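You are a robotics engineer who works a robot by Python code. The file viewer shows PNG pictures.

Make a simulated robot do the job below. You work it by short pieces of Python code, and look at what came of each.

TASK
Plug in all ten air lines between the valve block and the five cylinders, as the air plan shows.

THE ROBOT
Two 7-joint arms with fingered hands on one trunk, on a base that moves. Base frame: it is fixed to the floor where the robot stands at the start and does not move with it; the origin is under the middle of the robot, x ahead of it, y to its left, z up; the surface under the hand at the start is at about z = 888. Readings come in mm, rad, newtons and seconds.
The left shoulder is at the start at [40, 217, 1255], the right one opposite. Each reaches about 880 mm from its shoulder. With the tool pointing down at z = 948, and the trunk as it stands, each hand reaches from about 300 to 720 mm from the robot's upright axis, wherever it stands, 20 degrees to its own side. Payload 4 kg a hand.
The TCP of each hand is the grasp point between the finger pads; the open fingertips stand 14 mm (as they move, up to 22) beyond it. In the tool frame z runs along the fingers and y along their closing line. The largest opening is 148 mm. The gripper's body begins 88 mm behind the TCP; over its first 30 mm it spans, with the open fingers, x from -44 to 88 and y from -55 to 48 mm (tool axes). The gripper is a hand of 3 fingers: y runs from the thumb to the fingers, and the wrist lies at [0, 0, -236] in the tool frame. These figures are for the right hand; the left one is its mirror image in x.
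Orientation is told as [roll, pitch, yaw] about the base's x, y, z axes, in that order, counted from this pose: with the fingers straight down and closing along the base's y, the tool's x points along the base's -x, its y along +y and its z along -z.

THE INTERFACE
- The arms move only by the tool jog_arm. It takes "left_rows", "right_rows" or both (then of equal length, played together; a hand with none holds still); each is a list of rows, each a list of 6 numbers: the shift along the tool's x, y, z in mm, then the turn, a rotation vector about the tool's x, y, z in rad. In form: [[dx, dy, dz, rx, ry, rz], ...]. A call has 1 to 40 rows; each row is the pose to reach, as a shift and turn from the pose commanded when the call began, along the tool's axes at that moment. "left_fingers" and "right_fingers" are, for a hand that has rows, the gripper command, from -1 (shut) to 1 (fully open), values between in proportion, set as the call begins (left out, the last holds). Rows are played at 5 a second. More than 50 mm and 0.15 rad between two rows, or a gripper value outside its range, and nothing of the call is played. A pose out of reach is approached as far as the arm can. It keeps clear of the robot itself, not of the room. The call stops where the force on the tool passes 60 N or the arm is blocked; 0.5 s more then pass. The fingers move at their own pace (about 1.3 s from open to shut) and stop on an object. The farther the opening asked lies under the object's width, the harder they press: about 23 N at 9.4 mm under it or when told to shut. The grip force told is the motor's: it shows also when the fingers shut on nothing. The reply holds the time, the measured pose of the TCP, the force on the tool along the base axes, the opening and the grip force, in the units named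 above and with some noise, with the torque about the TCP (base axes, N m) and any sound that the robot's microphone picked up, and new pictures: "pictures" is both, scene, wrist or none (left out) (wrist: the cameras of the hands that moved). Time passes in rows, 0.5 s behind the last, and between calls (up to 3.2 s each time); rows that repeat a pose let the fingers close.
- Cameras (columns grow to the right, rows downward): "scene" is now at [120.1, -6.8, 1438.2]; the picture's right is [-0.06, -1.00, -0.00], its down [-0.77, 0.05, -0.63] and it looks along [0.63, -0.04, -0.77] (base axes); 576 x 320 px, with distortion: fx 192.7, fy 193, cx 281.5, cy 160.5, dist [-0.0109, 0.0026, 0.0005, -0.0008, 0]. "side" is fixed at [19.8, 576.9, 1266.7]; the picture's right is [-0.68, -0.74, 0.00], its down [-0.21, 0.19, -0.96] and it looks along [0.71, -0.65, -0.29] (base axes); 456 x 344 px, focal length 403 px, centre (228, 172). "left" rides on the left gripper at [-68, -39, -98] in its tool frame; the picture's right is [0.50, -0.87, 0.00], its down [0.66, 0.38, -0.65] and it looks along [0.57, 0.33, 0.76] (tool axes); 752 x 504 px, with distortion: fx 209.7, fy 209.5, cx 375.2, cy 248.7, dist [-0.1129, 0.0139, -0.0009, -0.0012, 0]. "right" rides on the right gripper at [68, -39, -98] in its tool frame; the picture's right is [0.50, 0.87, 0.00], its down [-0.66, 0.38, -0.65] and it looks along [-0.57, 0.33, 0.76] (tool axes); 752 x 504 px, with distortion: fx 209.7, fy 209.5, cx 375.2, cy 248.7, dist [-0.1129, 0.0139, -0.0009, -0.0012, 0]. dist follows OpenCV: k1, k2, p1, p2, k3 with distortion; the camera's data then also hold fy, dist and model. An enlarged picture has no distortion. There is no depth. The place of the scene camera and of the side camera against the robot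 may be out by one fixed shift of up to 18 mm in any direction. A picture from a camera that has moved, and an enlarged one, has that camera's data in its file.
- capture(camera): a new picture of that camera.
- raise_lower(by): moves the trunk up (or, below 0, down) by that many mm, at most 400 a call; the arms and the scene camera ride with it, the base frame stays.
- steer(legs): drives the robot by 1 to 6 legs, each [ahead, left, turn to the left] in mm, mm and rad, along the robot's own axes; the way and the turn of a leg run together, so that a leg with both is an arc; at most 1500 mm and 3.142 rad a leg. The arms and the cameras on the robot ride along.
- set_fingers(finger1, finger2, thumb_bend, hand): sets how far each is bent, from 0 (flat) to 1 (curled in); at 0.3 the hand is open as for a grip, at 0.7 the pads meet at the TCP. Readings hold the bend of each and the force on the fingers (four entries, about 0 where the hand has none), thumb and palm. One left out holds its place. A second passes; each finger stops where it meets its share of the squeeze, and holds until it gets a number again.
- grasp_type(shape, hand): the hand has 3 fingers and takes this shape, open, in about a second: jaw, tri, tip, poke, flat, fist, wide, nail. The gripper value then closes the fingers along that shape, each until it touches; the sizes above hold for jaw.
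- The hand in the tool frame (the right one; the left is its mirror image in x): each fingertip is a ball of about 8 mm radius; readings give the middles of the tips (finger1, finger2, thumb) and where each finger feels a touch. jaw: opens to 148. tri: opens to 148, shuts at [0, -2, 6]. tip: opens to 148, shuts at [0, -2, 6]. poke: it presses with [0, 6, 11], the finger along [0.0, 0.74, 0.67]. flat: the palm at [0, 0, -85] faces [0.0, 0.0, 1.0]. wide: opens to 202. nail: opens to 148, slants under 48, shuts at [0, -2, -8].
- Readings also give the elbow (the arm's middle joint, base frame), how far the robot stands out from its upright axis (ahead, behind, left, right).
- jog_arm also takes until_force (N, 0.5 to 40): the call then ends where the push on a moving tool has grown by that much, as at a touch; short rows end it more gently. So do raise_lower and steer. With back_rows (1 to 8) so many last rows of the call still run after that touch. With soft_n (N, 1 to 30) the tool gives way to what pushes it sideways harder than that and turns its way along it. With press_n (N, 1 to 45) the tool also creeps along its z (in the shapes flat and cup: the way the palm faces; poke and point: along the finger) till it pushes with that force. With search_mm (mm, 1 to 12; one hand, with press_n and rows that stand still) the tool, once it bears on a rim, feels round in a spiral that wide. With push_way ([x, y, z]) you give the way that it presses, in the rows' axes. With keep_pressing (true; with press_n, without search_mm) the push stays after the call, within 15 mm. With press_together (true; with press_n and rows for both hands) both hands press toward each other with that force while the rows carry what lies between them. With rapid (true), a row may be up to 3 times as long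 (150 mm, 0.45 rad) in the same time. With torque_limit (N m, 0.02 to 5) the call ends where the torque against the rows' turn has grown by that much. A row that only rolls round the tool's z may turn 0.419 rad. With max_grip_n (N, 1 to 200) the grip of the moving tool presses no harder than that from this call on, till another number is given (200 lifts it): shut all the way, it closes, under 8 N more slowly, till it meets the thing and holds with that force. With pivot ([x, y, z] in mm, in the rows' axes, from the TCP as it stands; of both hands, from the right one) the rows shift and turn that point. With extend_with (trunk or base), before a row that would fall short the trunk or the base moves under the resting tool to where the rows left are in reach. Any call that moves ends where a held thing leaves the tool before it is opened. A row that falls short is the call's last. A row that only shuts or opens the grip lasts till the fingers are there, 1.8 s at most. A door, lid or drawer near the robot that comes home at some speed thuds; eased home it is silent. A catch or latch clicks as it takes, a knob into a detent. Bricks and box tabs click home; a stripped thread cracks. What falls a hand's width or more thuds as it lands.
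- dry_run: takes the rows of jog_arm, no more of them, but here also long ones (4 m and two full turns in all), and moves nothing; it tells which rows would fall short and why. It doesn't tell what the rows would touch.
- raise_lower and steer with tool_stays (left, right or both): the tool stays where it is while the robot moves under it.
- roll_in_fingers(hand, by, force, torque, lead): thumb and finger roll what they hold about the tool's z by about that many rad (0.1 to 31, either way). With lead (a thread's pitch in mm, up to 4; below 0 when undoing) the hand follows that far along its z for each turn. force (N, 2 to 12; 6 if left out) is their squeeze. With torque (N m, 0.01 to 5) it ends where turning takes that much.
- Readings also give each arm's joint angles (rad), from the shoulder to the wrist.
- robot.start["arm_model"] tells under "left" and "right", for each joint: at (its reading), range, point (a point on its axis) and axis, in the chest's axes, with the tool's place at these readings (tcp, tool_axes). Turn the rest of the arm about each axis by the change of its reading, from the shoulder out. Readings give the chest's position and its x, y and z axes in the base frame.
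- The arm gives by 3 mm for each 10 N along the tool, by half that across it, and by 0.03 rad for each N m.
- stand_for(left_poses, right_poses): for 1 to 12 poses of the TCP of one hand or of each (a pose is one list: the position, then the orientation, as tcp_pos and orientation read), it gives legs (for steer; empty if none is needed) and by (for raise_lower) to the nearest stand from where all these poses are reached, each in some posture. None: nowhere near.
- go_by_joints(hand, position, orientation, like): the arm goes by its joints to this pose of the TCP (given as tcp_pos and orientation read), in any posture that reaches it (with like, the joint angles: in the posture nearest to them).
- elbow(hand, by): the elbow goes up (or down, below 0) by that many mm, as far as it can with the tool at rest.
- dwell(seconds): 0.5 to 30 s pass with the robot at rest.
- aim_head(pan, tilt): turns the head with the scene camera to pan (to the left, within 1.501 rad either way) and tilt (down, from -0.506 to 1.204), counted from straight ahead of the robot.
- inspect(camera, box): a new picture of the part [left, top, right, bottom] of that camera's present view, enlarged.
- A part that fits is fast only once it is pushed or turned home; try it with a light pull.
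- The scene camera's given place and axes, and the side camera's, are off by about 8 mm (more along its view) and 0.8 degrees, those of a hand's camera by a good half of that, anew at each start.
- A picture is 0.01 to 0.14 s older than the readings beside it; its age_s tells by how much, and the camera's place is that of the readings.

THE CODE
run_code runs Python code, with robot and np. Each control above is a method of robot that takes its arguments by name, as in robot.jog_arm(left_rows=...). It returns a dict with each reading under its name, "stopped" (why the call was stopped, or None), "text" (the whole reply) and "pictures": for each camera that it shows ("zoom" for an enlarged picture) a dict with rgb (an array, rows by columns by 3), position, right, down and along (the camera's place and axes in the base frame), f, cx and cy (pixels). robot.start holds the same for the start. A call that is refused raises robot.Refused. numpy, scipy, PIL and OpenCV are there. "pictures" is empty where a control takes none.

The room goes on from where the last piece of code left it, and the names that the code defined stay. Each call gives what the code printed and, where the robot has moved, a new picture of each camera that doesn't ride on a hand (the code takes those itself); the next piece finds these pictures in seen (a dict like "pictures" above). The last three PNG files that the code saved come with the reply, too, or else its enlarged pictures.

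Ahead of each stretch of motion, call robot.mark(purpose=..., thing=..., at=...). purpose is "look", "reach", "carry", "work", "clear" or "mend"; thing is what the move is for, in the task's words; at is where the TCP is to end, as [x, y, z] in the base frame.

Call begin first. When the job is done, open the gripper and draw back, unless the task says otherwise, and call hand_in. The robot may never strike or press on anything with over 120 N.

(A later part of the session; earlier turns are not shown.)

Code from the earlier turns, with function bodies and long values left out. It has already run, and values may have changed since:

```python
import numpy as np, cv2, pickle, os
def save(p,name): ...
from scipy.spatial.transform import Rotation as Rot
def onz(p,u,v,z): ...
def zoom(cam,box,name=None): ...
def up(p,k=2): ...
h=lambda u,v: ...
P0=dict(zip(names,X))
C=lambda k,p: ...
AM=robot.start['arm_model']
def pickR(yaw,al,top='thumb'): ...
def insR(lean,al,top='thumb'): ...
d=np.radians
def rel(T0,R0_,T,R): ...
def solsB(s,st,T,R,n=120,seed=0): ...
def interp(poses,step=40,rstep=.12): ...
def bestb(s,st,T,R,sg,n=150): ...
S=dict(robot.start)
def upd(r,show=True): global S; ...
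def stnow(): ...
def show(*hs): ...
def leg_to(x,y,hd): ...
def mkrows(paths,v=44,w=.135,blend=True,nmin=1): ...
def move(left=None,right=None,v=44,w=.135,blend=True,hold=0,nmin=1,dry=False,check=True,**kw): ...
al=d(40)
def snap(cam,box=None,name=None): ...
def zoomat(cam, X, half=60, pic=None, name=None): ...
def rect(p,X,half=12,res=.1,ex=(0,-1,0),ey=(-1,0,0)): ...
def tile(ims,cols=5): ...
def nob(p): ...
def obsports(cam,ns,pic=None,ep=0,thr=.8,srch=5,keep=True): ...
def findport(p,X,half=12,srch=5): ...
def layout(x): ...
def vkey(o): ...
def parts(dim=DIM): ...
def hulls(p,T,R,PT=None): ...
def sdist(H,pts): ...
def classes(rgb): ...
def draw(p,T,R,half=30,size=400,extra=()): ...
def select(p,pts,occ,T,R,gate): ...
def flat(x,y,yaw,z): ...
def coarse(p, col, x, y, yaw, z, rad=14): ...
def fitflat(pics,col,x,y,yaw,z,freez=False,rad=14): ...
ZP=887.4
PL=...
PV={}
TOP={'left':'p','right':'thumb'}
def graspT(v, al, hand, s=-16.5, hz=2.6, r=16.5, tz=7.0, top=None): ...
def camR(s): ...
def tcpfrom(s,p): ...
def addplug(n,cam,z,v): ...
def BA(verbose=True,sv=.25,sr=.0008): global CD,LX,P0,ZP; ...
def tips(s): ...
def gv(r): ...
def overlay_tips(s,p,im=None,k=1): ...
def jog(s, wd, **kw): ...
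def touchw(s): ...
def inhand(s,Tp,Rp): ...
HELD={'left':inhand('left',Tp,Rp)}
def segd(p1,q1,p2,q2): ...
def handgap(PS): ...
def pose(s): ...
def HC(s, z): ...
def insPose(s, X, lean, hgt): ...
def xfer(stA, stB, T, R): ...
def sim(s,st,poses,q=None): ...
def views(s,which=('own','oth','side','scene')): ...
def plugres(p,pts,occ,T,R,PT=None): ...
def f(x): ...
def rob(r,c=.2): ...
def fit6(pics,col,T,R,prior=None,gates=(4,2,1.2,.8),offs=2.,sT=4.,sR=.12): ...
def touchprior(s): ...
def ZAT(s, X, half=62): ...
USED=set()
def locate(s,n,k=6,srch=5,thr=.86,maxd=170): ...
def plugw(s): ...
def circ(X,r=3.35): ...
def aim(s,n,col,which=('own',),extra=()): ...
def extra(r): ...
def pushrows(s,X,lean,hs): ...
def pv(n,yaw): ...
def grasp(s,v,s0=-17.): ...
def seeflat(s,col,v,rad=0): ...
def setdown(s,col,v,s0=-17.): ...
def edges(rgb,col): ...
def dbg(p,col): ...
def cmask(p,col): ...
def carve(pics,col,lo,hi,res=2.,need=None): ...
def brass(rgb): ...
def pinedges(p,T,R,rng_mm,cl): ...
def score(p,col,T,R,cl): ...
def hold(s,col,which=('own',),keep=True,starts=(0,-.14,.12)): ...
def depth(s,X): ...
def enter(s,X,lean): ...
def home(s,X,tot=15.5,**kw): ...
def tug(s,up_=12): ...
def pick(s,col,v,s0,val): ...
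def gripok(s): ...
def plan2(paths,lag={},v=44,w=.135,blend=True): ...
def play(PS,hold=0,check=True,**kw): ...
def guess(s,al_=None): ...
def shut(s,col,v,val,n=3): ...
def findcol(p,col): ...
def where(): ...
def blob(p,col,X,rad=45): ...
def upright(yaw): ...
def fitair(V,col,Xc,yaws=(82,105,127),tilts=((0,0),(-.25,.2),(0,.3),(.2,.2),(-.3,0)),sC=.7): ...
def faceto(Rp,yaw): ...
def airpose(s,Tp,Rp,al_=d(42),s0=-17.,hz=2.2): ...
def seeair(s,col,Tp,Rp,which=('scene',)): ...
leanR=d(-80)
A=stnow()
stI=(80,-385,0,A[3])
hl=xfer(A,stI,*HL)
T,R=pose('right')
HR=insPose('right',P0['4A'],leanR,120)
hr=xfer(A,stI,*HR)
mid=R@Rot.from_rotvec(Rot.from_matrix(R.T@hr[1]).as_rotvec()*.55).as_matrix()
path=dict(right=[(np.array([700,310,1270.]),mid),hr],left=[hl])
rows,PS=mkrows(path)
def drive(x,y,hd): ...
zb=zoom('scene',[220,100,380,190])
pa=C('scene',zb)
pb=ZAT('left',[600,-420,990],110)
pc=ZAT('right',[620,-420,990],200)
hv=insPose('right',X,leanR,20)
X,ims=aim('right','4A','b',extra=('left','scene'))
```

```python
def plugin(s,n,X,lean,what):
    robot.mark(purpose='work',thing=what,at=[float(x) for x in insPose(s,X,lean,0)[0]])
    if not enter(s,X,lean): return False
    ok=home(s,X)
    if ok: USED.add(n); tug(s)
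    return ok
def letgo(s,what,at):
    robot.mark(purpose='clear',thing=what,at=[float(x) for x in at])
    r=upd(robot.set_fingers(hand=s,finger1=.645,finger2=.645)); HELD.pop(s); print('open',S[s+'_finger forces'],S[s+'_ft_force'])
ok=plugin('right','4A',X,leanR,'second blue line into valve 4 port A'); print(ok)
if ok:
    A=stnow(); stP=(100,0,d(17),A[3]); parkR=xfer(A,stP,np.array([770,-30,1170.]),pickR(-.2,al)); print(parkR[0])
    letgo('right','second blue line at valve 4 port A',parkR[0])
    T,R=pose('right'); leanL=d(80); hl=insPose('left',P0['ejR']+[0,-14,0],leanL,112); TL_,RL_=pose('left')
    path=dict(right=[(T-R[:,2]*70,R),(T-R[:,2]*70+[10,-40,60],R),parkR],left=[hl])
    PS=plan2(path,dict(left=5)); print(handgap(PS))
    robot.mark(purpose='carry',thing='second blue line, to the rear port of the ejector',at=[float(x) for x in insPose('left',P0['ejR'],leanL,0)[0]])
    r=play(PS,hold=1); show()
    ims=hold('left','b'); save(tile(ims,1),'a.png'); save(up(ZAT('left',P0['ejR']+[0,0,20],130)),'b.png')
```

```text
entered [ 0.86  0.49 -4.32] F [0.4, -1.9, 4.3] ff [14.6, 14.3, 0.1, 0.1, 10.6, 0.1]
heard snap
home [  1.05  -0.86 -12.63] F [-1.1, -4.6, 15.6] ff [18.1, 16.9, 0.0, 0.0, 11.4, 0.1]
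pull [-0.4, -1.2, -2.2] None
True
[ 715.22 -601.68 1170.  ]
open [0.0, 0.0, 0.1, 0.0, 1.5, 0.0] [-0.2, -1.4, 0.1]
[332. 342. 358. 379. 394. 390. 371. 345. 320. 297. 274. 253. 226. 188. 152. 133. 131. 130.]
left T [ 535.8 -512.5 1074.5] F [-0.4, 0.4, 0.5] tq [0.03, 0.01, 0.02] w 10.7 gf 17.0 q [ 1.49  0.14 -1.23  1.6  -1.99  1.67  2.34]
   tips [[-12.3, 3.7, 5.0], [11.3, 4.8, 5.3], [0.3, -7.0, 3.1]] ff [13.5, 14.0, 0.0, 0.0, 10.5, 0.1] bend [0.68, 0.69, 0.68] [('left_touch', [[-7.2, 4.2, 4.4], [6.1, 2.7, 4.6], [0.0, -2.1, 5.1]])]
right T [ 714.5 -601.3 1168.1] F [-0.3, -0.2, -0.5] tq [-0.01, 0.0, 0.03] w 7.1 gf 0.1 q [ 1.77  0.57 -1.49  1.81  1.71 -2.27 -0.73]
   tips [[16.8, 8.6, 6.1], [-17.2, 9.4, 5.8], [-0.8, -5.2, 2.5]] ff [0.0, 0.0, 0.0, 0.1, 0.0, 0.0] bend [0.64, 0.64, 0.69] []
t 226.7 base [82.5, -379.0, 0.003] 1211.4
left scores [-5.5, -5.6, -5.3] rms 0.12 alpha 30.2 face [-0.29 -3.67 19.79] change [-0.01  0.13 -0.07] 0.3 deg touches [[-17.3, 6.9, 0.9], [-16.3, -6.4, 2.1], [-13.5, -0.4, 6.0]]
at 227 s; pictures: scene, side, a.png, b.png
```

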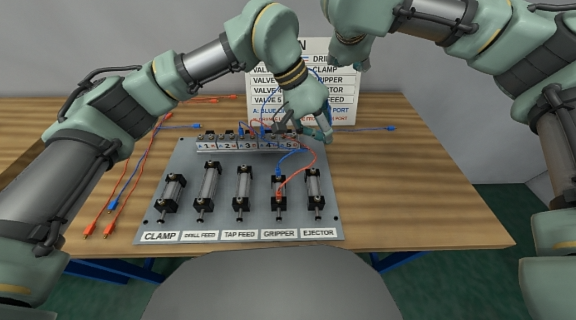

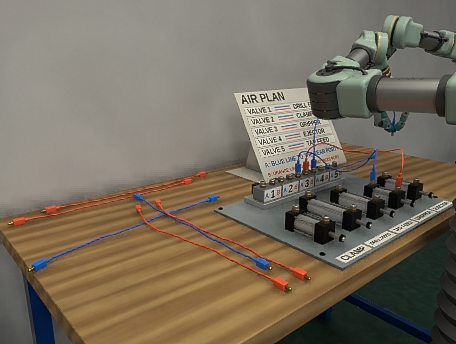

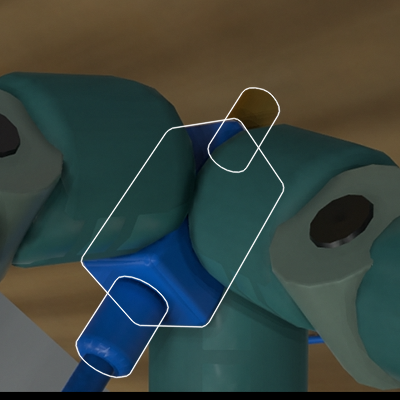

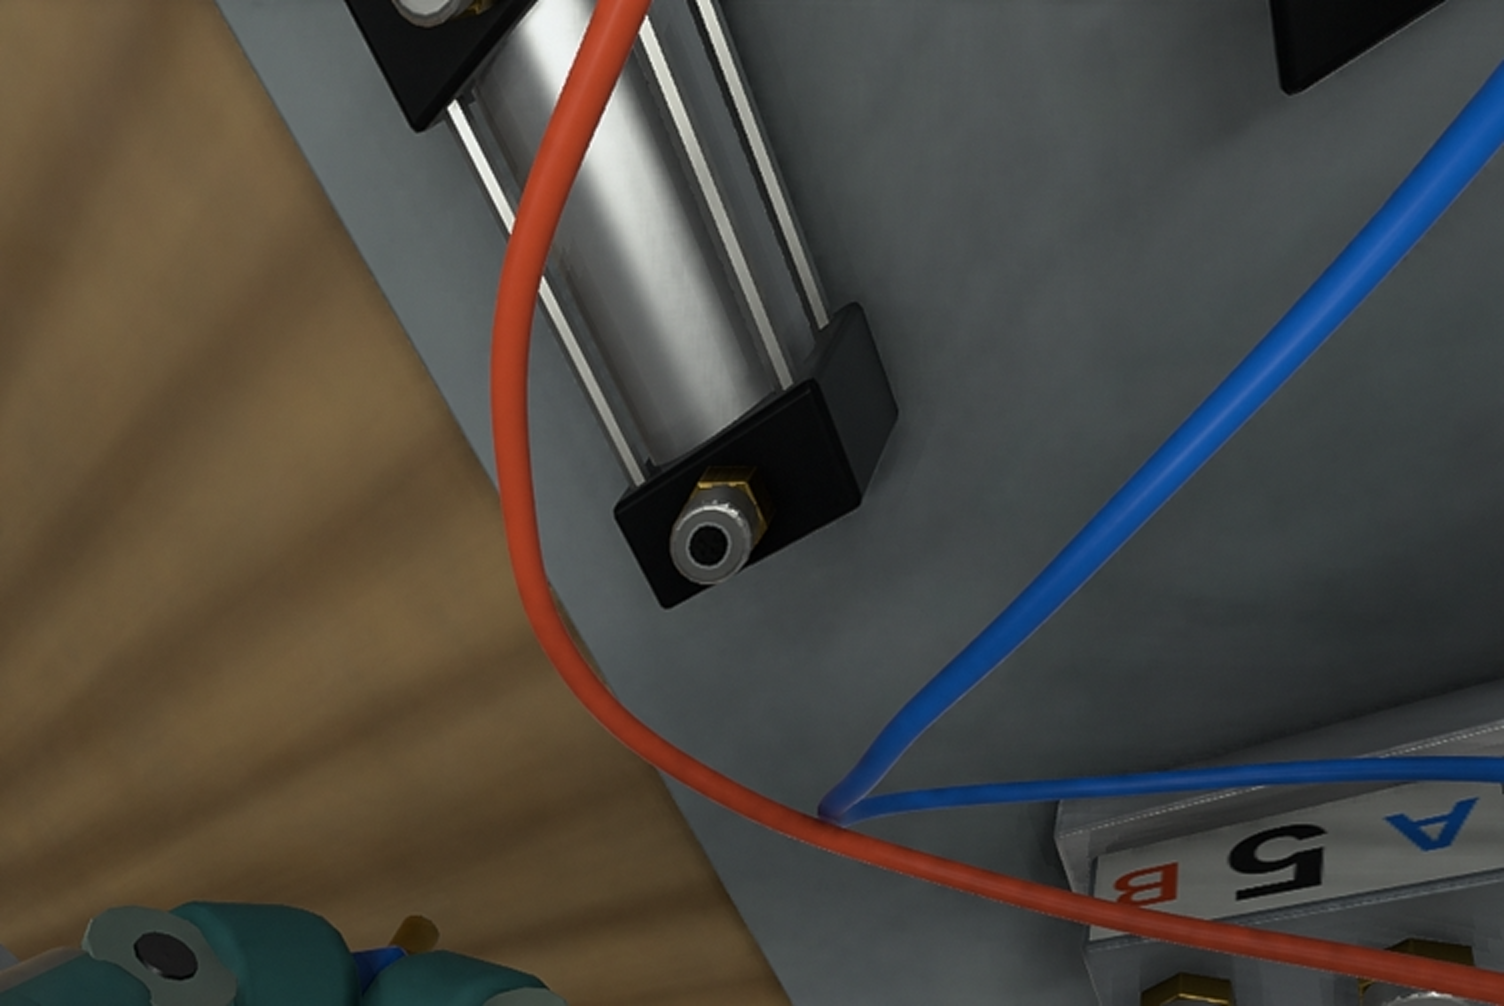

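```python
pa=C('scene',zoom('scene',[260,125,356,215])); pb=ZAT('left',P0['ejR']+[0,0,20],170); pc=C('side',zoom('side',[345,130,435,200]))
for col in 'ob':
    G=carve([pa,pb,pc],col,[440,-550,930],[640,-390,1050],2.); print(col)
    for x in range(630,430,-12):
        k=np.abs(G[:,0]-x)<2.5
        if k.any(): print('  ',np.median(G[k],0),np.ptp(G[k],axis=0))
print(P0['ejR'],P0['ejF']); save(np.zeros((8,8,3),np.uint8),'a.png')
```

```text
o
   [ 618. -424. 1000.] [ 4. 24. 12.]
   [ 606. -444.  998.] [ 4. 36. 14.]
   [ 594. -460.  996.] [ 4. 34. 14.]
   [ 582. -478.  992.] [ 4. 26. 10.]
   [ 570. -486.  996.] [ 4. 18.  8.]
   [ 558. -494.  998.] [ 4. 16.  8.]
   [ 546. -498. 1000.] [ 4. 16.  8.]
   [ 534. -500. 1003.] [ 4. 12.  8.]
   [ 522. -499. 1008.] [4. 6. 8.]
   [ 510. -494. 1012.] [ 4. 10.  8.]
   [ 498. -486. 1016.] [ 4. 10.  8.]
   [ 486. -476. 1018.] [ 4. 16. 16.]
   [ 474. -452. 1018.] [ 4. 16. 20.]
b
   [ 628. -445.  932.] [ 2. 18.  6.]
   [ 618. -452.  938.] [ 4. 68. 28.]
   [ 606. -474.  946.] [ 4. 76. 26.]
   [ 594. -482.  958.] [ 4. 60. 24.]
   [ 582. -484.  974.] [ 4. 32. 22.]
   [ 570. -480.  984.] [ 4. 22. 24.]
   [ 558. -468.  998.] [ 4. 34. 26.]
   [ 546. -448. 1004.] [ 4. 34. 28.]
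   [ 534. -428. 1006.] [ 4. 36. 62.]
   [ 522. -404.  972.] [ 4. 28. 84.]
[ 535.4  -502.59  942.93] [ 445.38 -499.29  942.93]
at 227 s; pictures: a.png
```

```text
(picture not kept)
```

```python
X=P0['ejR']+[-.5,0,1]; hv=insPose('left',X,leanL,20)
r=move(left=[(hv[0]+[3,28,72],hv[1]),(hv[0]+[3,28,24],hv[1]),(hv[0]+[0,6,7],hv[1]),hv],v=20,hold=2,blend=8); show('left')
X,ims=aim('left','ejR','b',extra=('right','scene')); save(tile(ims,4),'a.png')
```

```text
left T [ 534.9 -494.2  980.9] F [-1.1, 0.5, 0.2] tq [0.02, 0.01, 0.01] w 10.5 gf 16.9 q [ 1.32  0.21 -1.3   1.66 -2.08  1.55  2.33]
   tips [[-12.3, 3.7, 5.0], [11.3, 4.8, 5.3], [0.3, -7.0, 3.1]] ff [13.6, 13.9, 0.0, 0.0, 10.5, 0.0] bend [0.68, 0.69, 0.68] [('left_touch', [[-7.0, 4.6, 5.4], [6.0, 2.9, 4.8], [-0.6, -1.8, 5.0]])]
t 228.8 base [82.5, -379.0, 0.003] 1211.4
left scores [37.2, 37.2, 36.8] rms 0.14 alpha 30.4 face [-0.28 -3.61 19.86] change [0.01 0.05 0.07] 0.3 deg touches [[-16.6, 6.7, 0.4], [-16.3, -6.3, 1.9], [-13.8, 0.2, 6.0]]
port ejR seen ['ejR', 'ejF', '5A'] offset [-0.29  1.45  0.23] res 0.4
tip - port [-0.77  0.42  7.53] tilt 0.2
at 229 s; pictures: scene, side, a.png
```

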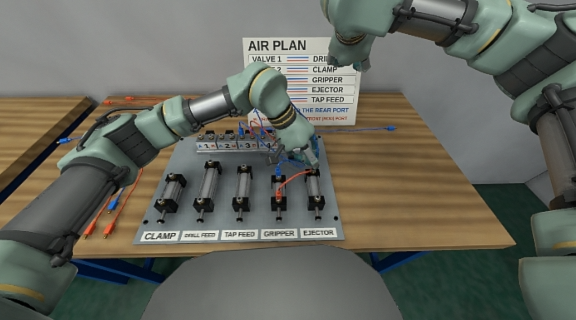

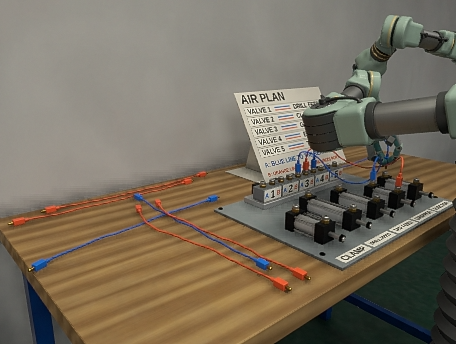

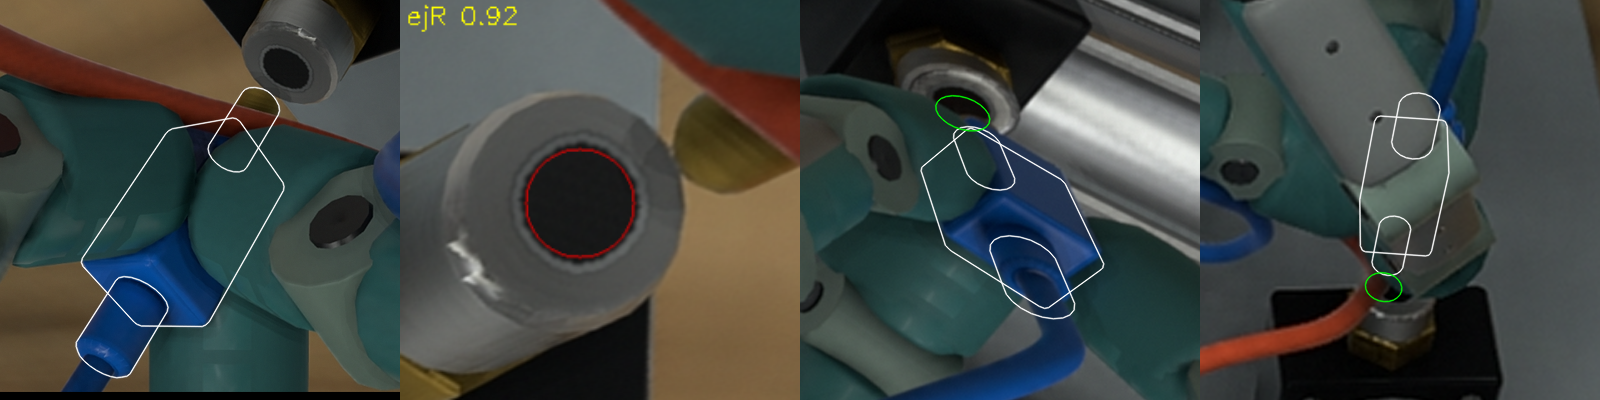

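```python
Tp,Rp=plugw('left')
pa=C('scene',zoomat('scene',Tp,48)); pb=HC('left',zoom('left',[300,165,460,272])); pc=C('side',zoomat('side',Tp,38))
G=carve([pb,pc],'o',Tp+[-50,-25,-25],Tp+[50,45,30],1.); 
G2=carve([pb,pa],'o',Tp+[-50,-25,-25],Tp+[50,45,30],1.)
for g in (G,G2):
  print()
  for x in range(-40,41,8):
    k=np.abs(g[:,0]-Tp[0]-x)<1
    if k.any(): print('  ',np.median(g[k],0)-Tp,np.ptp(g[k],axis=0))
save(np.hstack([up(pa)[:,200:950],up(pc)[:640]]),'a.png'); save(pb,'b.png')
```

```text
[-40. -11.  11.] [ 0. 46. 29.]
   [-32.  11.  21.] [ 0. 49. 31.]
   [-24.  10.  16.] [ 0. 20.  8.]
   [-16.   9.   9.] [ 0. 20.  7.]
   [-8.  9.  4.] [ 0. 22.  8.]
   [ 0. 10. -3.] [ 0. 25.  8.]
   [16.  24.5 -3.5] [ 0. 17.  9.]

   [-40.  17.  28.] [0. 9. 5.]
   [-32.  14.  22.] [ 0. 10.  7.]
   [-24.  10.  15.] [0. 7. 8.]
   [-16.   6.   7.] [0. 5. 3.]
   [-8.  9.  5.] [ 0.  8. 10.]
   [ 0.   6.5 -4. ] [0. 4. 3.]
   [  8.    4.  -11.5] [0. 3. 2.]
at 229 s; pictures: a.png, b.png
```

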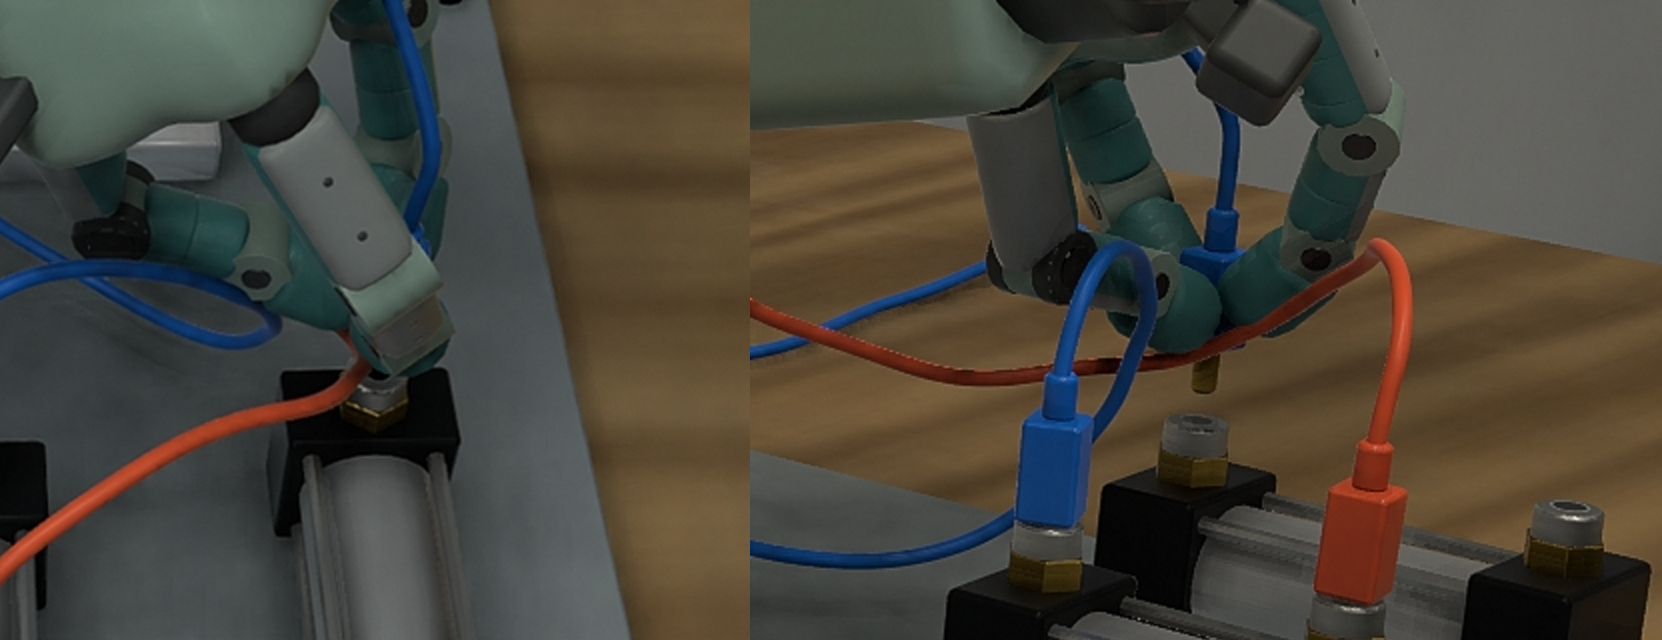

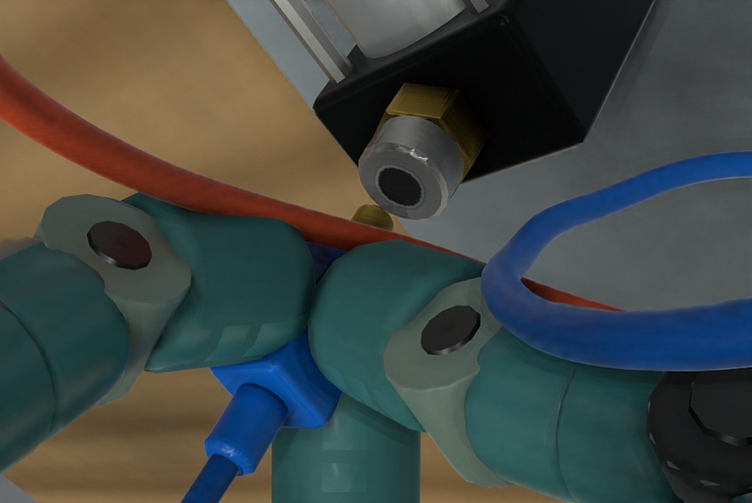

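```python
robot.mark(purpose='work',thing='second blue line into the rear port of the ejector',at=[float(x) for x in insPose('left',X,leanL,0)[0]])
ok=enter('left',X,leanL)
if ok: ok=home('left',X)
print(ok); show('left')
Tp,Rp=plugw('left'); save(up(zoomat('side',Tp,38)),'a.png')
```

```text
entered [-0.1  -1.16 -2.96] F [0.5, 0.8, 4.8] ff [14.2, 14.7, 0.0, 0.1, 12.0, 0.0]
heard snap
home [  0.29  -0.03 -12.69] F [-1.2, 4.4, 15.2] ff [17.5, 16.7, 0.0, 0.0, 12.3, 0.0]
True
left T [ 536.4 -494.5  960. ] F [-1.2, 4.4, 15.2] tq [-0.08, 0.04, -0.01] w 10.7 gf 17.0 q [ 1.28  0.21 -1.31  1.64 -2.09  1.52  2.3 ]
   tips [[-12.3, 3.7, 5.0], [10.7, 5.6, 5.8], [0.9, -4.6, 2.0]] ff [17.5, 16.7, 0.0, 0.0, 12.3, 0.0] bend [0.68, 0.69, 0.69] [('left_touch', [[-7.6, 4.6, 5.2], [6.6, 4.4, 5.1], [0.0, -0.9, 4.5]])]
t 232.3 base [82.5, -379.0, 0.003] 1210.9
at 232 s; pictures: scene, side, a.png
```

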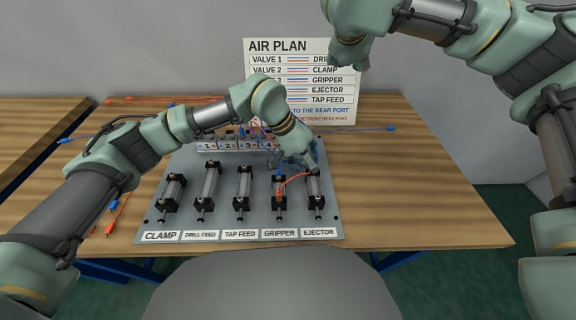

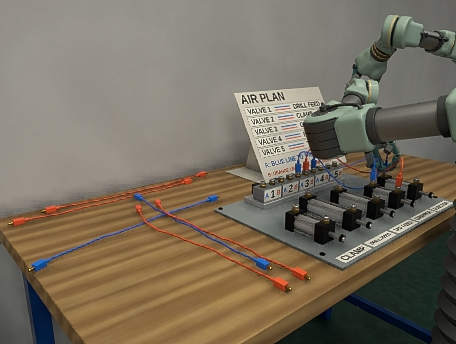

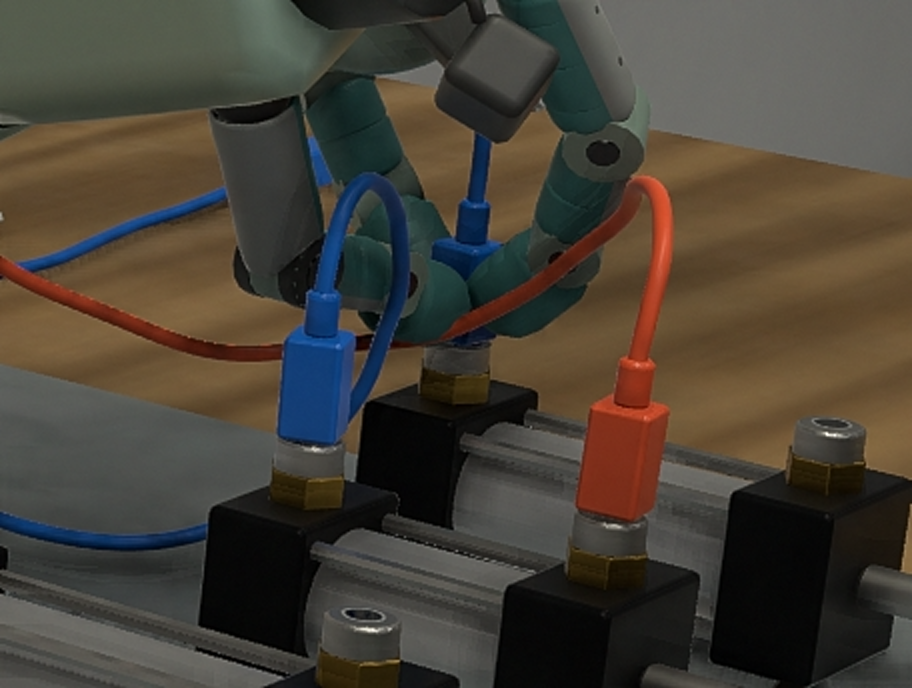

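```python
USED.add('ejR'); tug('left'); letgo('left','second blue line at the ejector',[520,-380,1110])
zq=C('side',zoom('side',[120,180,330,305])); save(up(zq),'a.png')
def bestq(s,st,T,R,f,n=250):
    Q,mg=solsB(s,st,T,R,n)
    k=f(Q) if len(Q) else []
    return (round(float(mg[k].max()),2),Q[k][mg[k].argmax()]) if np.any(k) else (-1,None)
fl=lambda Q:(Q[:,5]>0)&(Q[:,0]>0)&(Q[:,6]>0)&(Q[:,2]<0)
z0=stnow()[3]
for st in [(100,0,d(17),z0),(100,-30,d(20),z0),(100,-50,d(25),z0),(100,0,d(22),z0),(100,0,d(17),z0+80),(100,-50,d(22),z0+80)]:
    print(np.array(st),[bestq('left',st,[x,y,897],pickR(3.11,al,'thumb'),fl) for x,y in ((420,93),(418,42))], bestb('right',st,[868,75,897],pickR(-.4,al),-1))
```

```text
pull [-0.3, 2.2, -2.0] None
open [0.0, 0.1, 0.0, 0.1, 1.6, 0.1] [0.3, 1.1, 0.1]
[ 100.     0.     0.3 1209.4] [(0.04, array([ 1.19, -0.  , -1.5 ,  1.2 , -2.44,  2.77,  2.96])), (-1, None)] 0.3906974866972291
[ 100.    -30.      0.35 1209.4 ] [(0.11, array([ 1.23, -0.  , -1.57,  1.17, -2.41,  2.76,  2.88])), (0.08, array([ 1.2 , -0.12, -1.52,  1.11, -2.46,  2.78,  2.92]))] 0.3145878469389469
[ 100.    -50.      0.44 1209.4 ] [(0.19, array([ 1.31, -0.09, -1.7 ,  1.07, -2.28,  2.67,  2.82])), (0.14, array([ 1.27, -0.19, -1.65,  1.02, -2.32,  2.7 ,  2.87]))] 0.41588600575959633
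[ 100.      0.      0.38 1209.4 ] [(0.12, array([ 1.24, -0.12, -1.59,  1.08, -2.4 ,  2.74,  2.88])), (0.09, array([ 1.2 , -0.24, -1.55,  1.  , -2.44,  2.76,  2.91]))] 0.5616852832720514
[ 100.     0.     0.3 1289.4] [(0.15, array([ 1.06, -0.06, -1.5 ,  1.  , -2.57,  2.69,  2.85])), (0.15, array([ 1.02, -0.18, -1.46,  0.9 , -2.64,  2.71,  2.86]))] -1
[ 100.    -50.      0.38 1289.4 ] [(0.24, array([ 1.13, -0.07, -1.65,  0.94, -2.45,  2.62,  2.76])), (0.2, array([ 1.09, -0.18, -1.59,  0.88, -2.52,  2.66,  2.78]))] -1
at 234 s; pictures: scene, side, a.png
```

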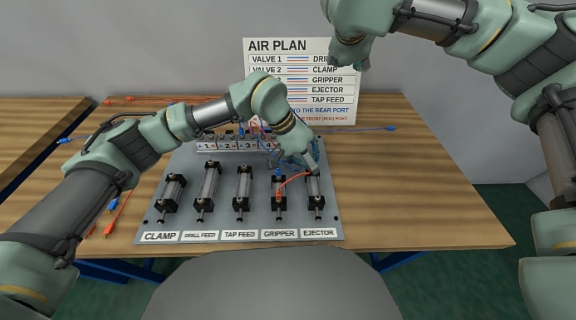

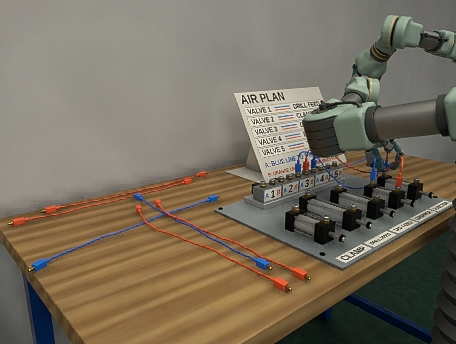

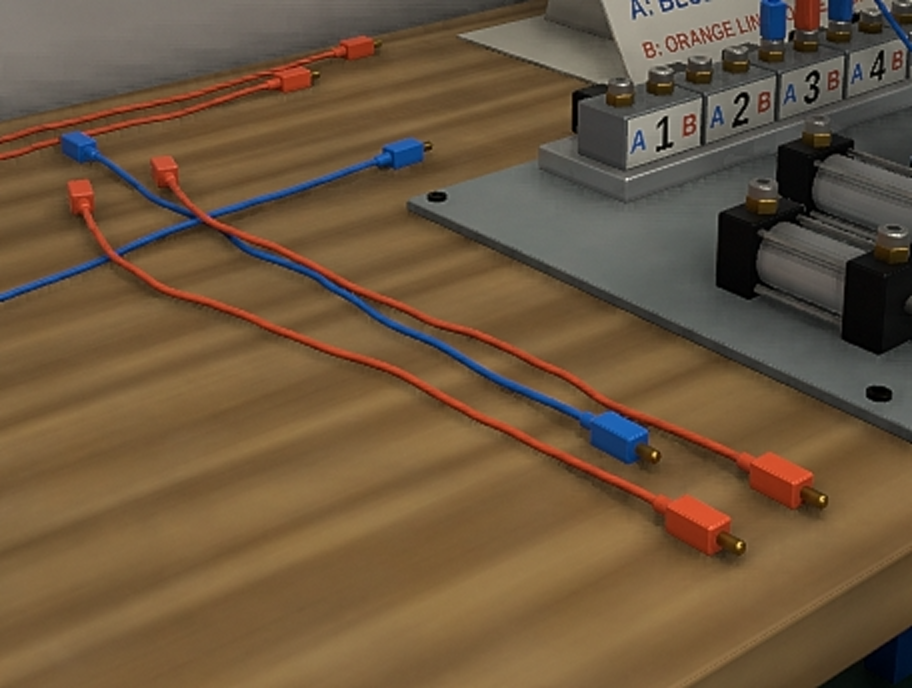

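```python
ims=[]
for n,uv,yw in (('L4f',(80,195),-.4),('L6f',(164,170),-.45),('L5f',(79,147),-.1),('L7r',(404,153),-1.6)):
    c=onz(zq,*h(*uv),ZP); z=C('side',zoomat('side',c,38)); v,e,k=fitflat([z],'o' if n in('L4f','L6f') else 'b',c[0]+12*np.cos(yw),c[1]+12*np.sin(yw),yw,ZP,rad=0); print(n,v,np.degrees(v[2]),e); PV[n]=v; ims.append(draw(z,*flat(*v),size=250))
for n in ('L4n','L6n','L5n'):
    v0=pv(n,3.11); z=C('side',zoomat('side',P0[n],38)); v,e,k=fitflat([z],PL[n][0],*v0,rad=12); print(n,v,np.degrees(v[2]),e); PV[n]=v; ims.append(draw(z,*flat(*v),size=250))
save(tile(ims,7),'a.png')
TOP['left']='thumb'; alL=d(42)
def grasp(s,v,s0=-17.,al_=None,dyaw=0.):
    al_=al_ or (alL if s=='left' else al); c=v[:2]+s0*np.array([np.cos(v[2]),np.sin(v[2])]); y2=v[2]+dyaw
    T,R=graspT(np.array([c[0]-s0*np.cos(y2),c[1]-s0*np.sin(y2),y2,v[3]]),al_,s,s=s0,tz=5.2,r=13.2,hz=3.5); T[2]=896.8; return T,R
for st in [(100,-30,d(24),z0),(100,-50,d(28),z0),(100,-20,d(28),z0),(100,-80,d(32),z0),(100,-40,d(32),z0)]:
    print(np.array(st),[bestq('left',st,*grasp('left',PV['L4n'],dyaw=dy),fl) for dy in (0,-.1)], bestb('right',st,*grasp('right',PV['L4f']),-1))
```

```text
L4f [893.32  86.71  -0.43 885.84] -24.634371926020272 0.14921084429888912
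L6f [894.71  29.02  -0.39 885.84] -22.356684501218588 0.22506829668982314
L5f [969.51  48.    -0.04 885.84] -2.152425601430708 0.07182682936532737
L7r [ 812.08 -106.61   -1.57  885.84] -90.23139637666489 0.07841969581522108
L4n [402.56  94.09   3.11 885.84] 178.15459248031598 0.09470882416565873
L6n [401.14  43.3    3.1  885.84] 177.66644525415646 0.09624048605001888
L5n [469.88  66.59   3.1  885.84] 177.55703285528202 0.07116886760447656
[ 100.    -30.      0.42 1209.4 ] [(0.13, array([ 1.26, -0.08, -1.6 ,  1.13, -2.39,  2.72,  2.87])), (0.18, array([ 1.31, -0.12, -1.7 ,  1.12, -2.32,  2.67,  2.82]))] 0.1197814296823112
[ 100.    -50.      0.49 1209.4 ] [(0.2, array([ 1.31, -0.14, -1.7 ,  1.06, -2.3 ,  2.66,  2.8 ])), (0.22, array([ 1.35, -0.18, -1.79,  1.05, -2.26,  2.64,  2.74]))] 0.20055499479018657
[ 100.    -20.      0.49 1209.4 ] [(0.18, array([ 1.29, -0.2 , -1.67,  1.02, -2.34,  2.68,  2.82])), (0.16, array([ 1.32, -0.24, -1.74,  1.01, -2.33,  2.69,  2.73]))] 0.4848169439156571
[ 100.    -80.      0.56 1209.4 ] [(0.21, array([ 1.36, -0.19, -1.81,  0.97, -2.24,  2.64,  2.69])), (0.18, array([ 1.37, -0.22, -1.84,  0.97, -2.3 ,  2.68,  2.58]))] 0.07463529526505219
[ 100.    -40.      0.56 1209.4 ] [(0.14, array([ 1.32, -0.26, -1.75,  0.94, -2.33,  2.69,  2.71])), (0.1, array([ 1.33, -0.3 , -1.79,  0.93, -2.38,  2.74,  2.59]))] 0.5190385243048219
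at 234 s; pictures: a.png
```

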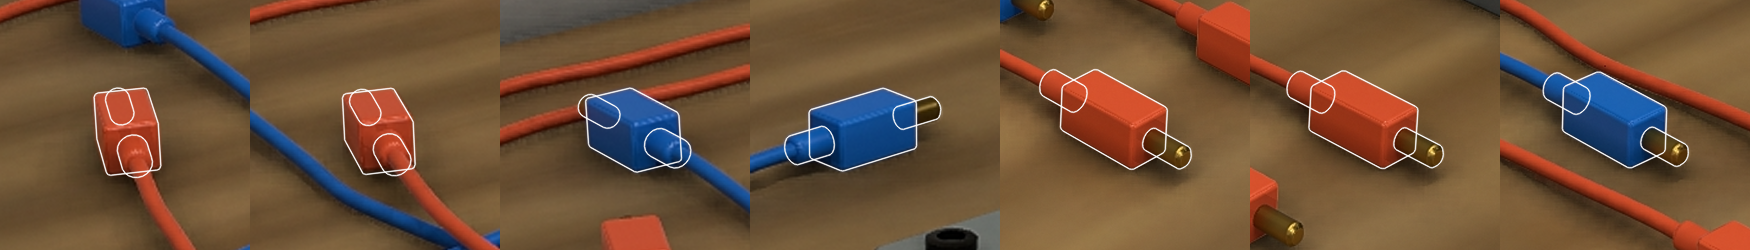

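```python
names=['upd','show','pose','qnow','stnow','gv','jog','move','mkrows','plan2','play','handgap','drive','leg_to','xfer','sim','bestb','bestq','pickR','insR','gripR','grasp','pv','seeflat','setdown','shut','pick','gripok','guess','hold','plugw','insPose','locate','aim','enter','home','tug','plugin','letgo','zoom','zoomat','ZAT','snap','C','HC','onz','tri','proj','fitflat','flat','draw','tile','up','save','carve','blob','fitair','faceto','airpose','seeair']
def shut(s,col,v,val,n=3):
    r=jog(s,[[0,0,0]]*n,**{s+'_fingers':val}); print('shut ff',S[s+'_finger forces'],'bend',S[s+'_bend'],'w',S[s+'_grip_width'],'F',S[s+'_ft_force'])
    HELD[s]=guess(s,d(38)); return hold(s,col,('own',))
show()
save(up(snap('scene')),'a.png'); save(up(snap('side')),'b.png'); save(snap('left'),'c.png')
```

```text
left T [ 535.9 -493.9  964.4] F [0.3, 1.1, 0.1] tq [0.01, 0.0, 0.01] w 9.2 gf 0.7 q [ 1.3   0.21 -1.31  1.65 -2.09  1.53  2.31]
   tips [[-18.6, 8.9, 4.2], [17.8, 7.9, 5.4], [0.3, -8.2, 3.1]] ff [0.0, 0.1, 0.0, 0.1, 1.6, 0.1] bend [0.64, 0.64, 0.68] [('left_touch', [None, None, [0.0, -2.0, 7.3]])]
right T [ 715.  -600.9 1167.6] F [0.0, -1.3, 1.0] tq [0.0, 0.01, 0.01] w 7.1 gf 0.1 q [ 1.77  0.57 -1.49  1.81  1.71 -2.27 -0.73]
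   tips [[16.8, 8.6, 6.1], [-17.2, 9.4, 5.8], [-0.8, -5.2, 2.5]] ff [0.0, 0.0, 0.0, 0.0, 0.0, 0.0] bend [0.64, 0.64, 0.69] []
t 234.1 base [82.5, -379.0, 0.003] 1209.4
at 234 s; pictures: a.png, b.png, c.png
```

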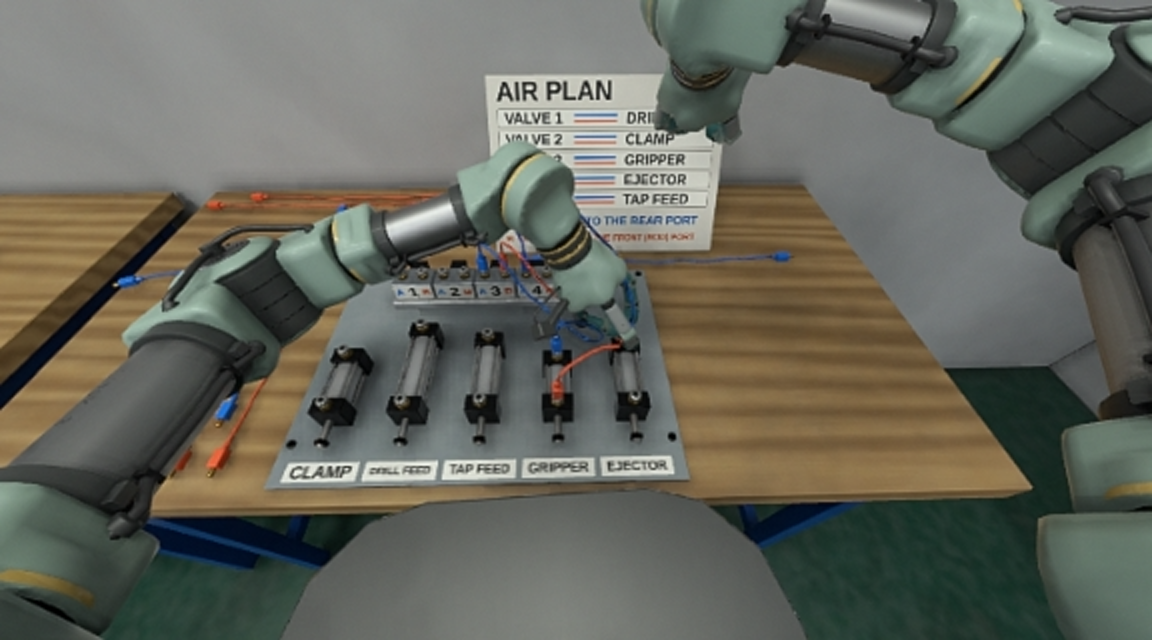

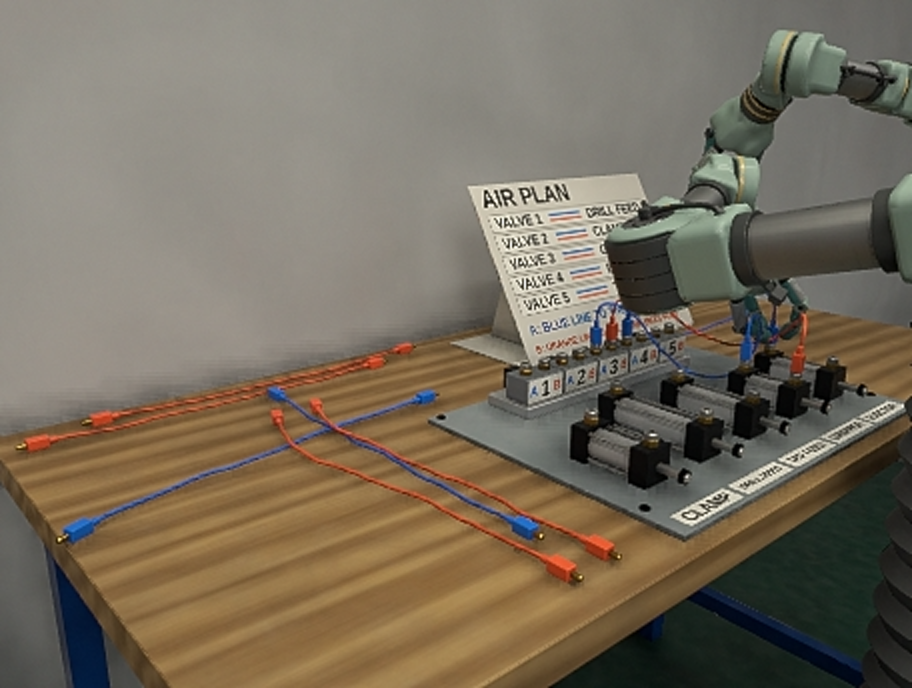

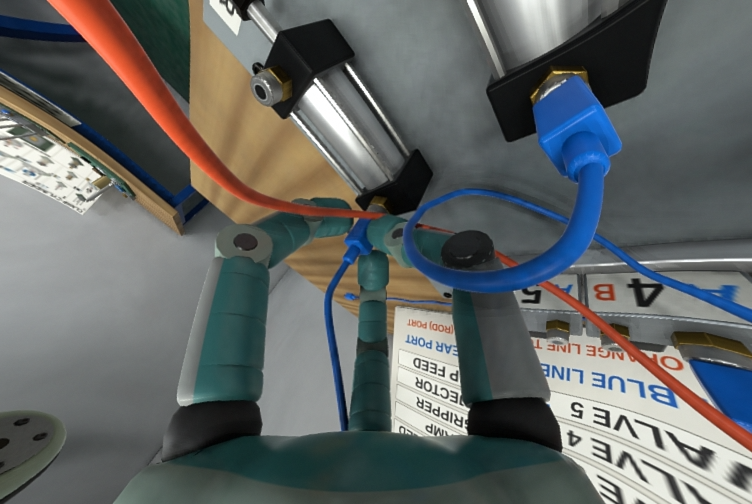

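```python
stA=stnow(); print(stA)
TL,RL=pose('left'); TR,RR=pose('right')
vn=PV['L4n'].copy(); vf=PV['L4f'].copy()
GL=grasp('left',vn); GR=grasp('right',vf)
print(GL[0],GR[0])
upz=lambda P,z:(np.array([P[0][0],P[0][1],z]),P[1])
for stB in [(100,-28,d(28),1210),(100,-20,d(28),1210),(100,-35,d(26),1210),(100,-20,d(24),1210),(100,-10,d(24),1210)]:
    PLx=xfer(stA,stB,*upz(GL,1090)); PRx=xfer(stA,stB,*upz(GR,1120))
    p1=(TL-RL[:,2]*60,RL); p2=(TL-RL[:,2]*110+[0,0,45],RL)
    q1,m1,w1=sim('left',stA,[(TL,RL),p1,p2,PLx])
    q2,m2,w2=sim('left',stB,[upz(GL,1090),GL],q1)
    q3,m3,w3=sim('right',stA,[(TR,RR),PRx]); q4,m4,w4=sim('right',stB,[upz(GR,1120),GR],q3)
    print(stB[:2],round(np.degrees(stB[2])),'L',PLx[0],m1,w1,m2,w2,q2,'R',PRx[0],m3,w3,m4,w4,q4)
print(AM['left']['lo'],AM['left']['hi'])
```

```text
(82.5, -379.0, 0.003, 1209.4)
[419.    93.56 896.8 ] [878.1   93.69 896.8 ]
(100, -28) 28 L [ 421.35 -420.41 1089.4 ] 0.12 0.0 0.0 2.5 [ 1.43 -0.22 -1.94  1.03 -1.84  2.35  2.99] R [ 827.42 -634.62 1119.4 ] 0.61 0.0 0.53 0.0 [ 1.33  0.12 -1.66  0.67  1.09 -1.6  -0.94]
(100, -20) 28 L [ 417.62 -427.49 1089.4 ] 0.11 0.0 0.0 5.5 [ 1.42 -0.23 -1.93  1.02 -1.85  2.36  2.99] R [ 823.69 -641.69 1119.4 ] 0.62 0.0 0.56 0.0 [ 1.33  0.16 -1.66  0.73  1.09 -1.63 -0.92]
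(100, -35) 26 L [ 425.64 -402.26 1089.4 ] 0.07 0.0 0.0 12.4 [ 1.4  -0.14 -1.88  1.09 -1.9   2.37  3.  ] R [ 838.94 -602.16 1119.4 ] 0.51 0.0 0.4 0.0 [ 1.32  0.   -1.67  0.48  1.07 -1.5  -1.05]
(100, -20) 24 L [ 420.18 -403.99 1089.4 ] 0.0 3.3 0.0 25.3 [ 1.33 -0.11 -1.74  1.12 -2.09  2.49  3.  ] R [ 840.21 -589.35 1119.4 ] 0.5 0.0 0.4 0.0 [ 1.32 -0.   -1.66  0.51  1.05 -1.5  -1.05]
(100, -10) 24 L [ 416.14 -413.14 1089.4 ] 0.0 8.1 0.0 27.3 [ 1.31 -0.13 -1.71  1.11 -2.13  2.52  3.  ] R [ 836.17 -598.5  1119.4 ] 0.54 0.0 0.45 0.0 [ 1.32  0.05 -1.66  0.61  1.06 -1.55 -1.01]
[-1.15 -0.4  -2.57  0.03 -2.86 -2.86 -3.  ] [2.97 2.57 2.57 2.51 2.86 2.86 3.  ]
at 234 s; pictures: none, as the robot has not moved
```

```python
def dry(s,poses):
    rows=[[float(x) for x in rel(*pose(s),T,R)] for T,R in interp([pose(s)]+poses,120,.3)]
    r=robot.dry_run(**{s+'_rows':rows}); return r
for stB in [(100,-28,d(28),1210),(100,-40,d(32),1210),(100,-50,d(30),1210),(100,-50,d(34),1210)]:
    PLx=xfer(stA,stB,*upz(GL,1090)); 
    r=dry('left',[p1,p2,PLx,xfer(stA,stB,*GL)]); print(stB,r['text'][:500],[k for k in r])
```

```text
(100, -28, np.float64(0.4886921905584123), 1210) left hand would fall short: row 5, 6, 7, 8, 9, 10 (row 5: the arm would meet the other arm; short by 12.0 mm and 0.157 rad; another posture of the arm reaches the last pose; with extend_with the robot looks for a place from which the rows are in reach)
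left fingertips at the last pose, as now bent (base frame): [[414.0, -440.0, 889.0], [432.0, -408.0, 888.0], [415.0, -419.0, 901.0]] ['stopped', 'text', 'left hand would fall short', 'left fingertips at the last pose, as now bent (base frame)', 'pictures']
(100, -40, np.float64(0.5585053606381855), 1210) left hand would fall short: row 5, 6, 7, 8, 9, 10 (row 5: the arm would meet the other arm; short by 15.0 mm and 0.209 rad; another posture of the arm reaches the last pose; with extend_with the robot looks for a place from which the rows are in reach)
left fingertips at the last pose, as now bent (base frame): [[415.0, -453.0, 889.0], [436.0, -422.0, 888.0], [418.0, -432.0, 901.0]] ['stopped', 'text', 'left hand would fall short', 'left fingertips at the last pose, as now bent (base frame)', 'pictures']
(100, -50, np.float64(0.5235987755982988), 1210) left hand would fall short: row 5, 6, 7, 8, 9, 10 (row 5: the arm would meet the other arm; short by 11.0 mm and 0.157 rad; another posture of the arm reaches the last pose; with extend_with the robot looks for a place from which the rows are in reach)
left fingertips at the last pose, as now bent (base frame): [[423.0, -432.0, 889.0], [442.0, -401.0, 888.0], [425.0, -411.0, 901.0]] ['stopped', 'text', 'left hand would fall short', 'left fingertips at the last pose, as now bent (base frame)', 'pictures']
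(100, -50, np.float64(0.5934119456780721), 1210) left hand would fall short: row 5, 6, 7, 8, 9, 10 (row 5: the arm would meet the other arm; short by 15.0 mm and 0.209 rad; another posture of the arm reaches the last pose; with extend_with the robot looks for a place from which the rows are in reach)
left fingertips at the last pose, as now bent (base frame): [[418.0, -456.0, 889.0], [440.0, -426.0, 888.0], [422.0, -435.0, 901.0]] ['stopped', 'text', 'left hand would fall short', 'left fingertips at the last pose, as now bent (base frame)', 'pictures']
at 234 s; pictures: scene, side
```

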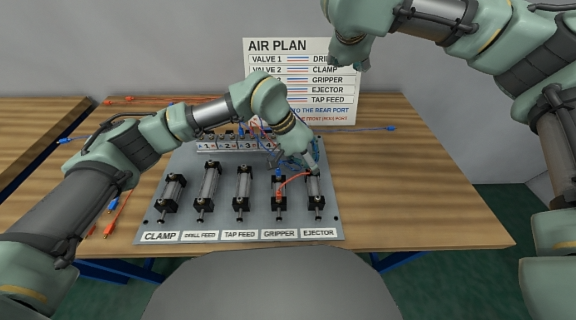

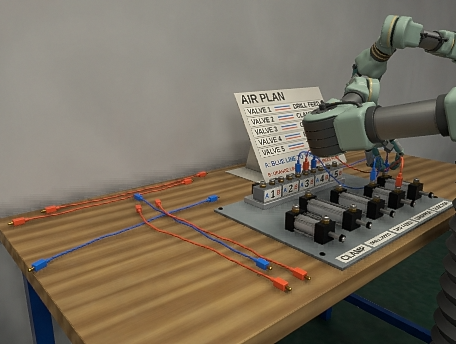

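```python
def dry2(paths,n=20):
    # long rows for both hands: each path is a list of key poses; all hands get the same count of rows per key
    rows={}
    for s,p in paths.items():
        P=[pose(s)]+p; out=[]
        for a,b in zip(P[:-1],P[1:]):
            rv=Rot.from_matrix(a[1].T@b[1]).as_rotvec(); k=max(1,n//len(p))
            out+=[(np.array(a[0])+(np.array(b[0])-a[0])*i/k,a[1]@Rot.from_rotvec(rv*i/k).as_matrix()) for i in range(1,k+1)]
        rows[s+'_rows']=[[float(x) for x in rel(*pose(s),T,R)] for T,R in out]
    r=robot.dry_run(**rows); return {k:v for k,v in r.items() if 'fall short' in k and v}, r['text']
for stB in [(100,-28,d(28),1210),(100,-40,d(32),1210),(100,-50,d(30),1210),(100,-50,d(34),1210),(100,-10,d(28),1210)]:
    PLx=xfer(stA,stB,*upz(GL,1090)); PR2=xfer(stA,stB,np.array([770,20,1030.]),insR(d(-70),al))
    a,t=dry2({'left':[p1,p2,PLx,xfer(stA,stB,*GL)],'right':[(TR,RR),PR2,PR2,PR2]}); print(stB,a,t[:300] if not a else '')
save(np.zeros((8,8,3),np.uint8),'a.png')
```

```text
(100, -28, np.float64(0.4886921905584123), 1210) {} every row is in reach
left fingertips at the last pose, as now bent (base frame): [[414.0, -440.0, 889.0], [432.0, -408.0, 888.0], [415.0, -419.0, 901.0]]
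right fingertips at the last pose, as now bent (base frame): [[681.0, -636.0, 1031.0], [715.0, -640.0, 1031.0], [696.0, -652.0, 1025.0]]
(100, -40, np.float64(0.5585053606381855), 1210) {} every row is in reach
left fingertips at the last pose, as now bent (base frame): [[415.0, -453.0, 889.0], [436.0, -422.0, 888.0], [418.0, -432.0, 901.0]]
right fingertips at the last pose, as now bent (base frame): [[668.0, -667.0, 1031.0], [702.0, -673.0, 1031.0], [682.0, -684.0, 1025.0]]
(100, -50, np.float64(0.5235987755982988), 1210) {} every row is in reach
left fingertips at the last pose, as now bent (base frame): [[423.0, -432.0, 889.0], [442.0, -401.0, 888.0], [425.0, -411.0, 901.0]]
right fingertips at the last pose, as now bent (base frame): [[683.0, -638.0, 1031.0], [717.0, -643.0, 1031.0], [697.0, -654.0, 1025.0]]
(100, -50, np.float64(0.5934119456780721), 1210) {} every row is in reach
left fingertips at the last pose, as now bent (base frame): [[418.0, -456.0, 889.0], [440.0, -426.0, 888.0], [422.0, -435.0, 901.0]]
right fingertips at the last pose, as now bent (base frame): [[663.0, -679.0, 1031.0], [696.0, -687.0, 1031.0], [677.0, -696.0, 1025.0]]
(100, -10, np.float64(0.4886921905584123), 1210) {} every row is in reach
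left fingertips at the last pose, as now bent (base frame): [[405.0, -456.0, 889.0], [424.0, -424.0, 888.0], [407.0, -435.0, 901.0]]
right fingertips at the last pose, as now bent (base frame): [[673.0, -652.0, 1031.0], [707.0, -656.0, 1031.0], [688.0, -668.0, 1025.0]]
at 234 s; pictures: scene, side, a.png
```

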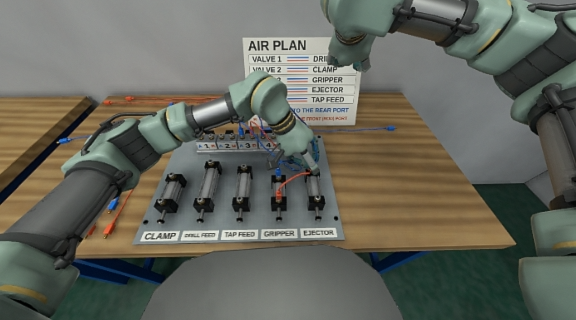

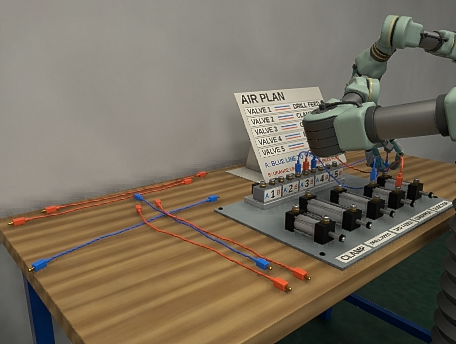

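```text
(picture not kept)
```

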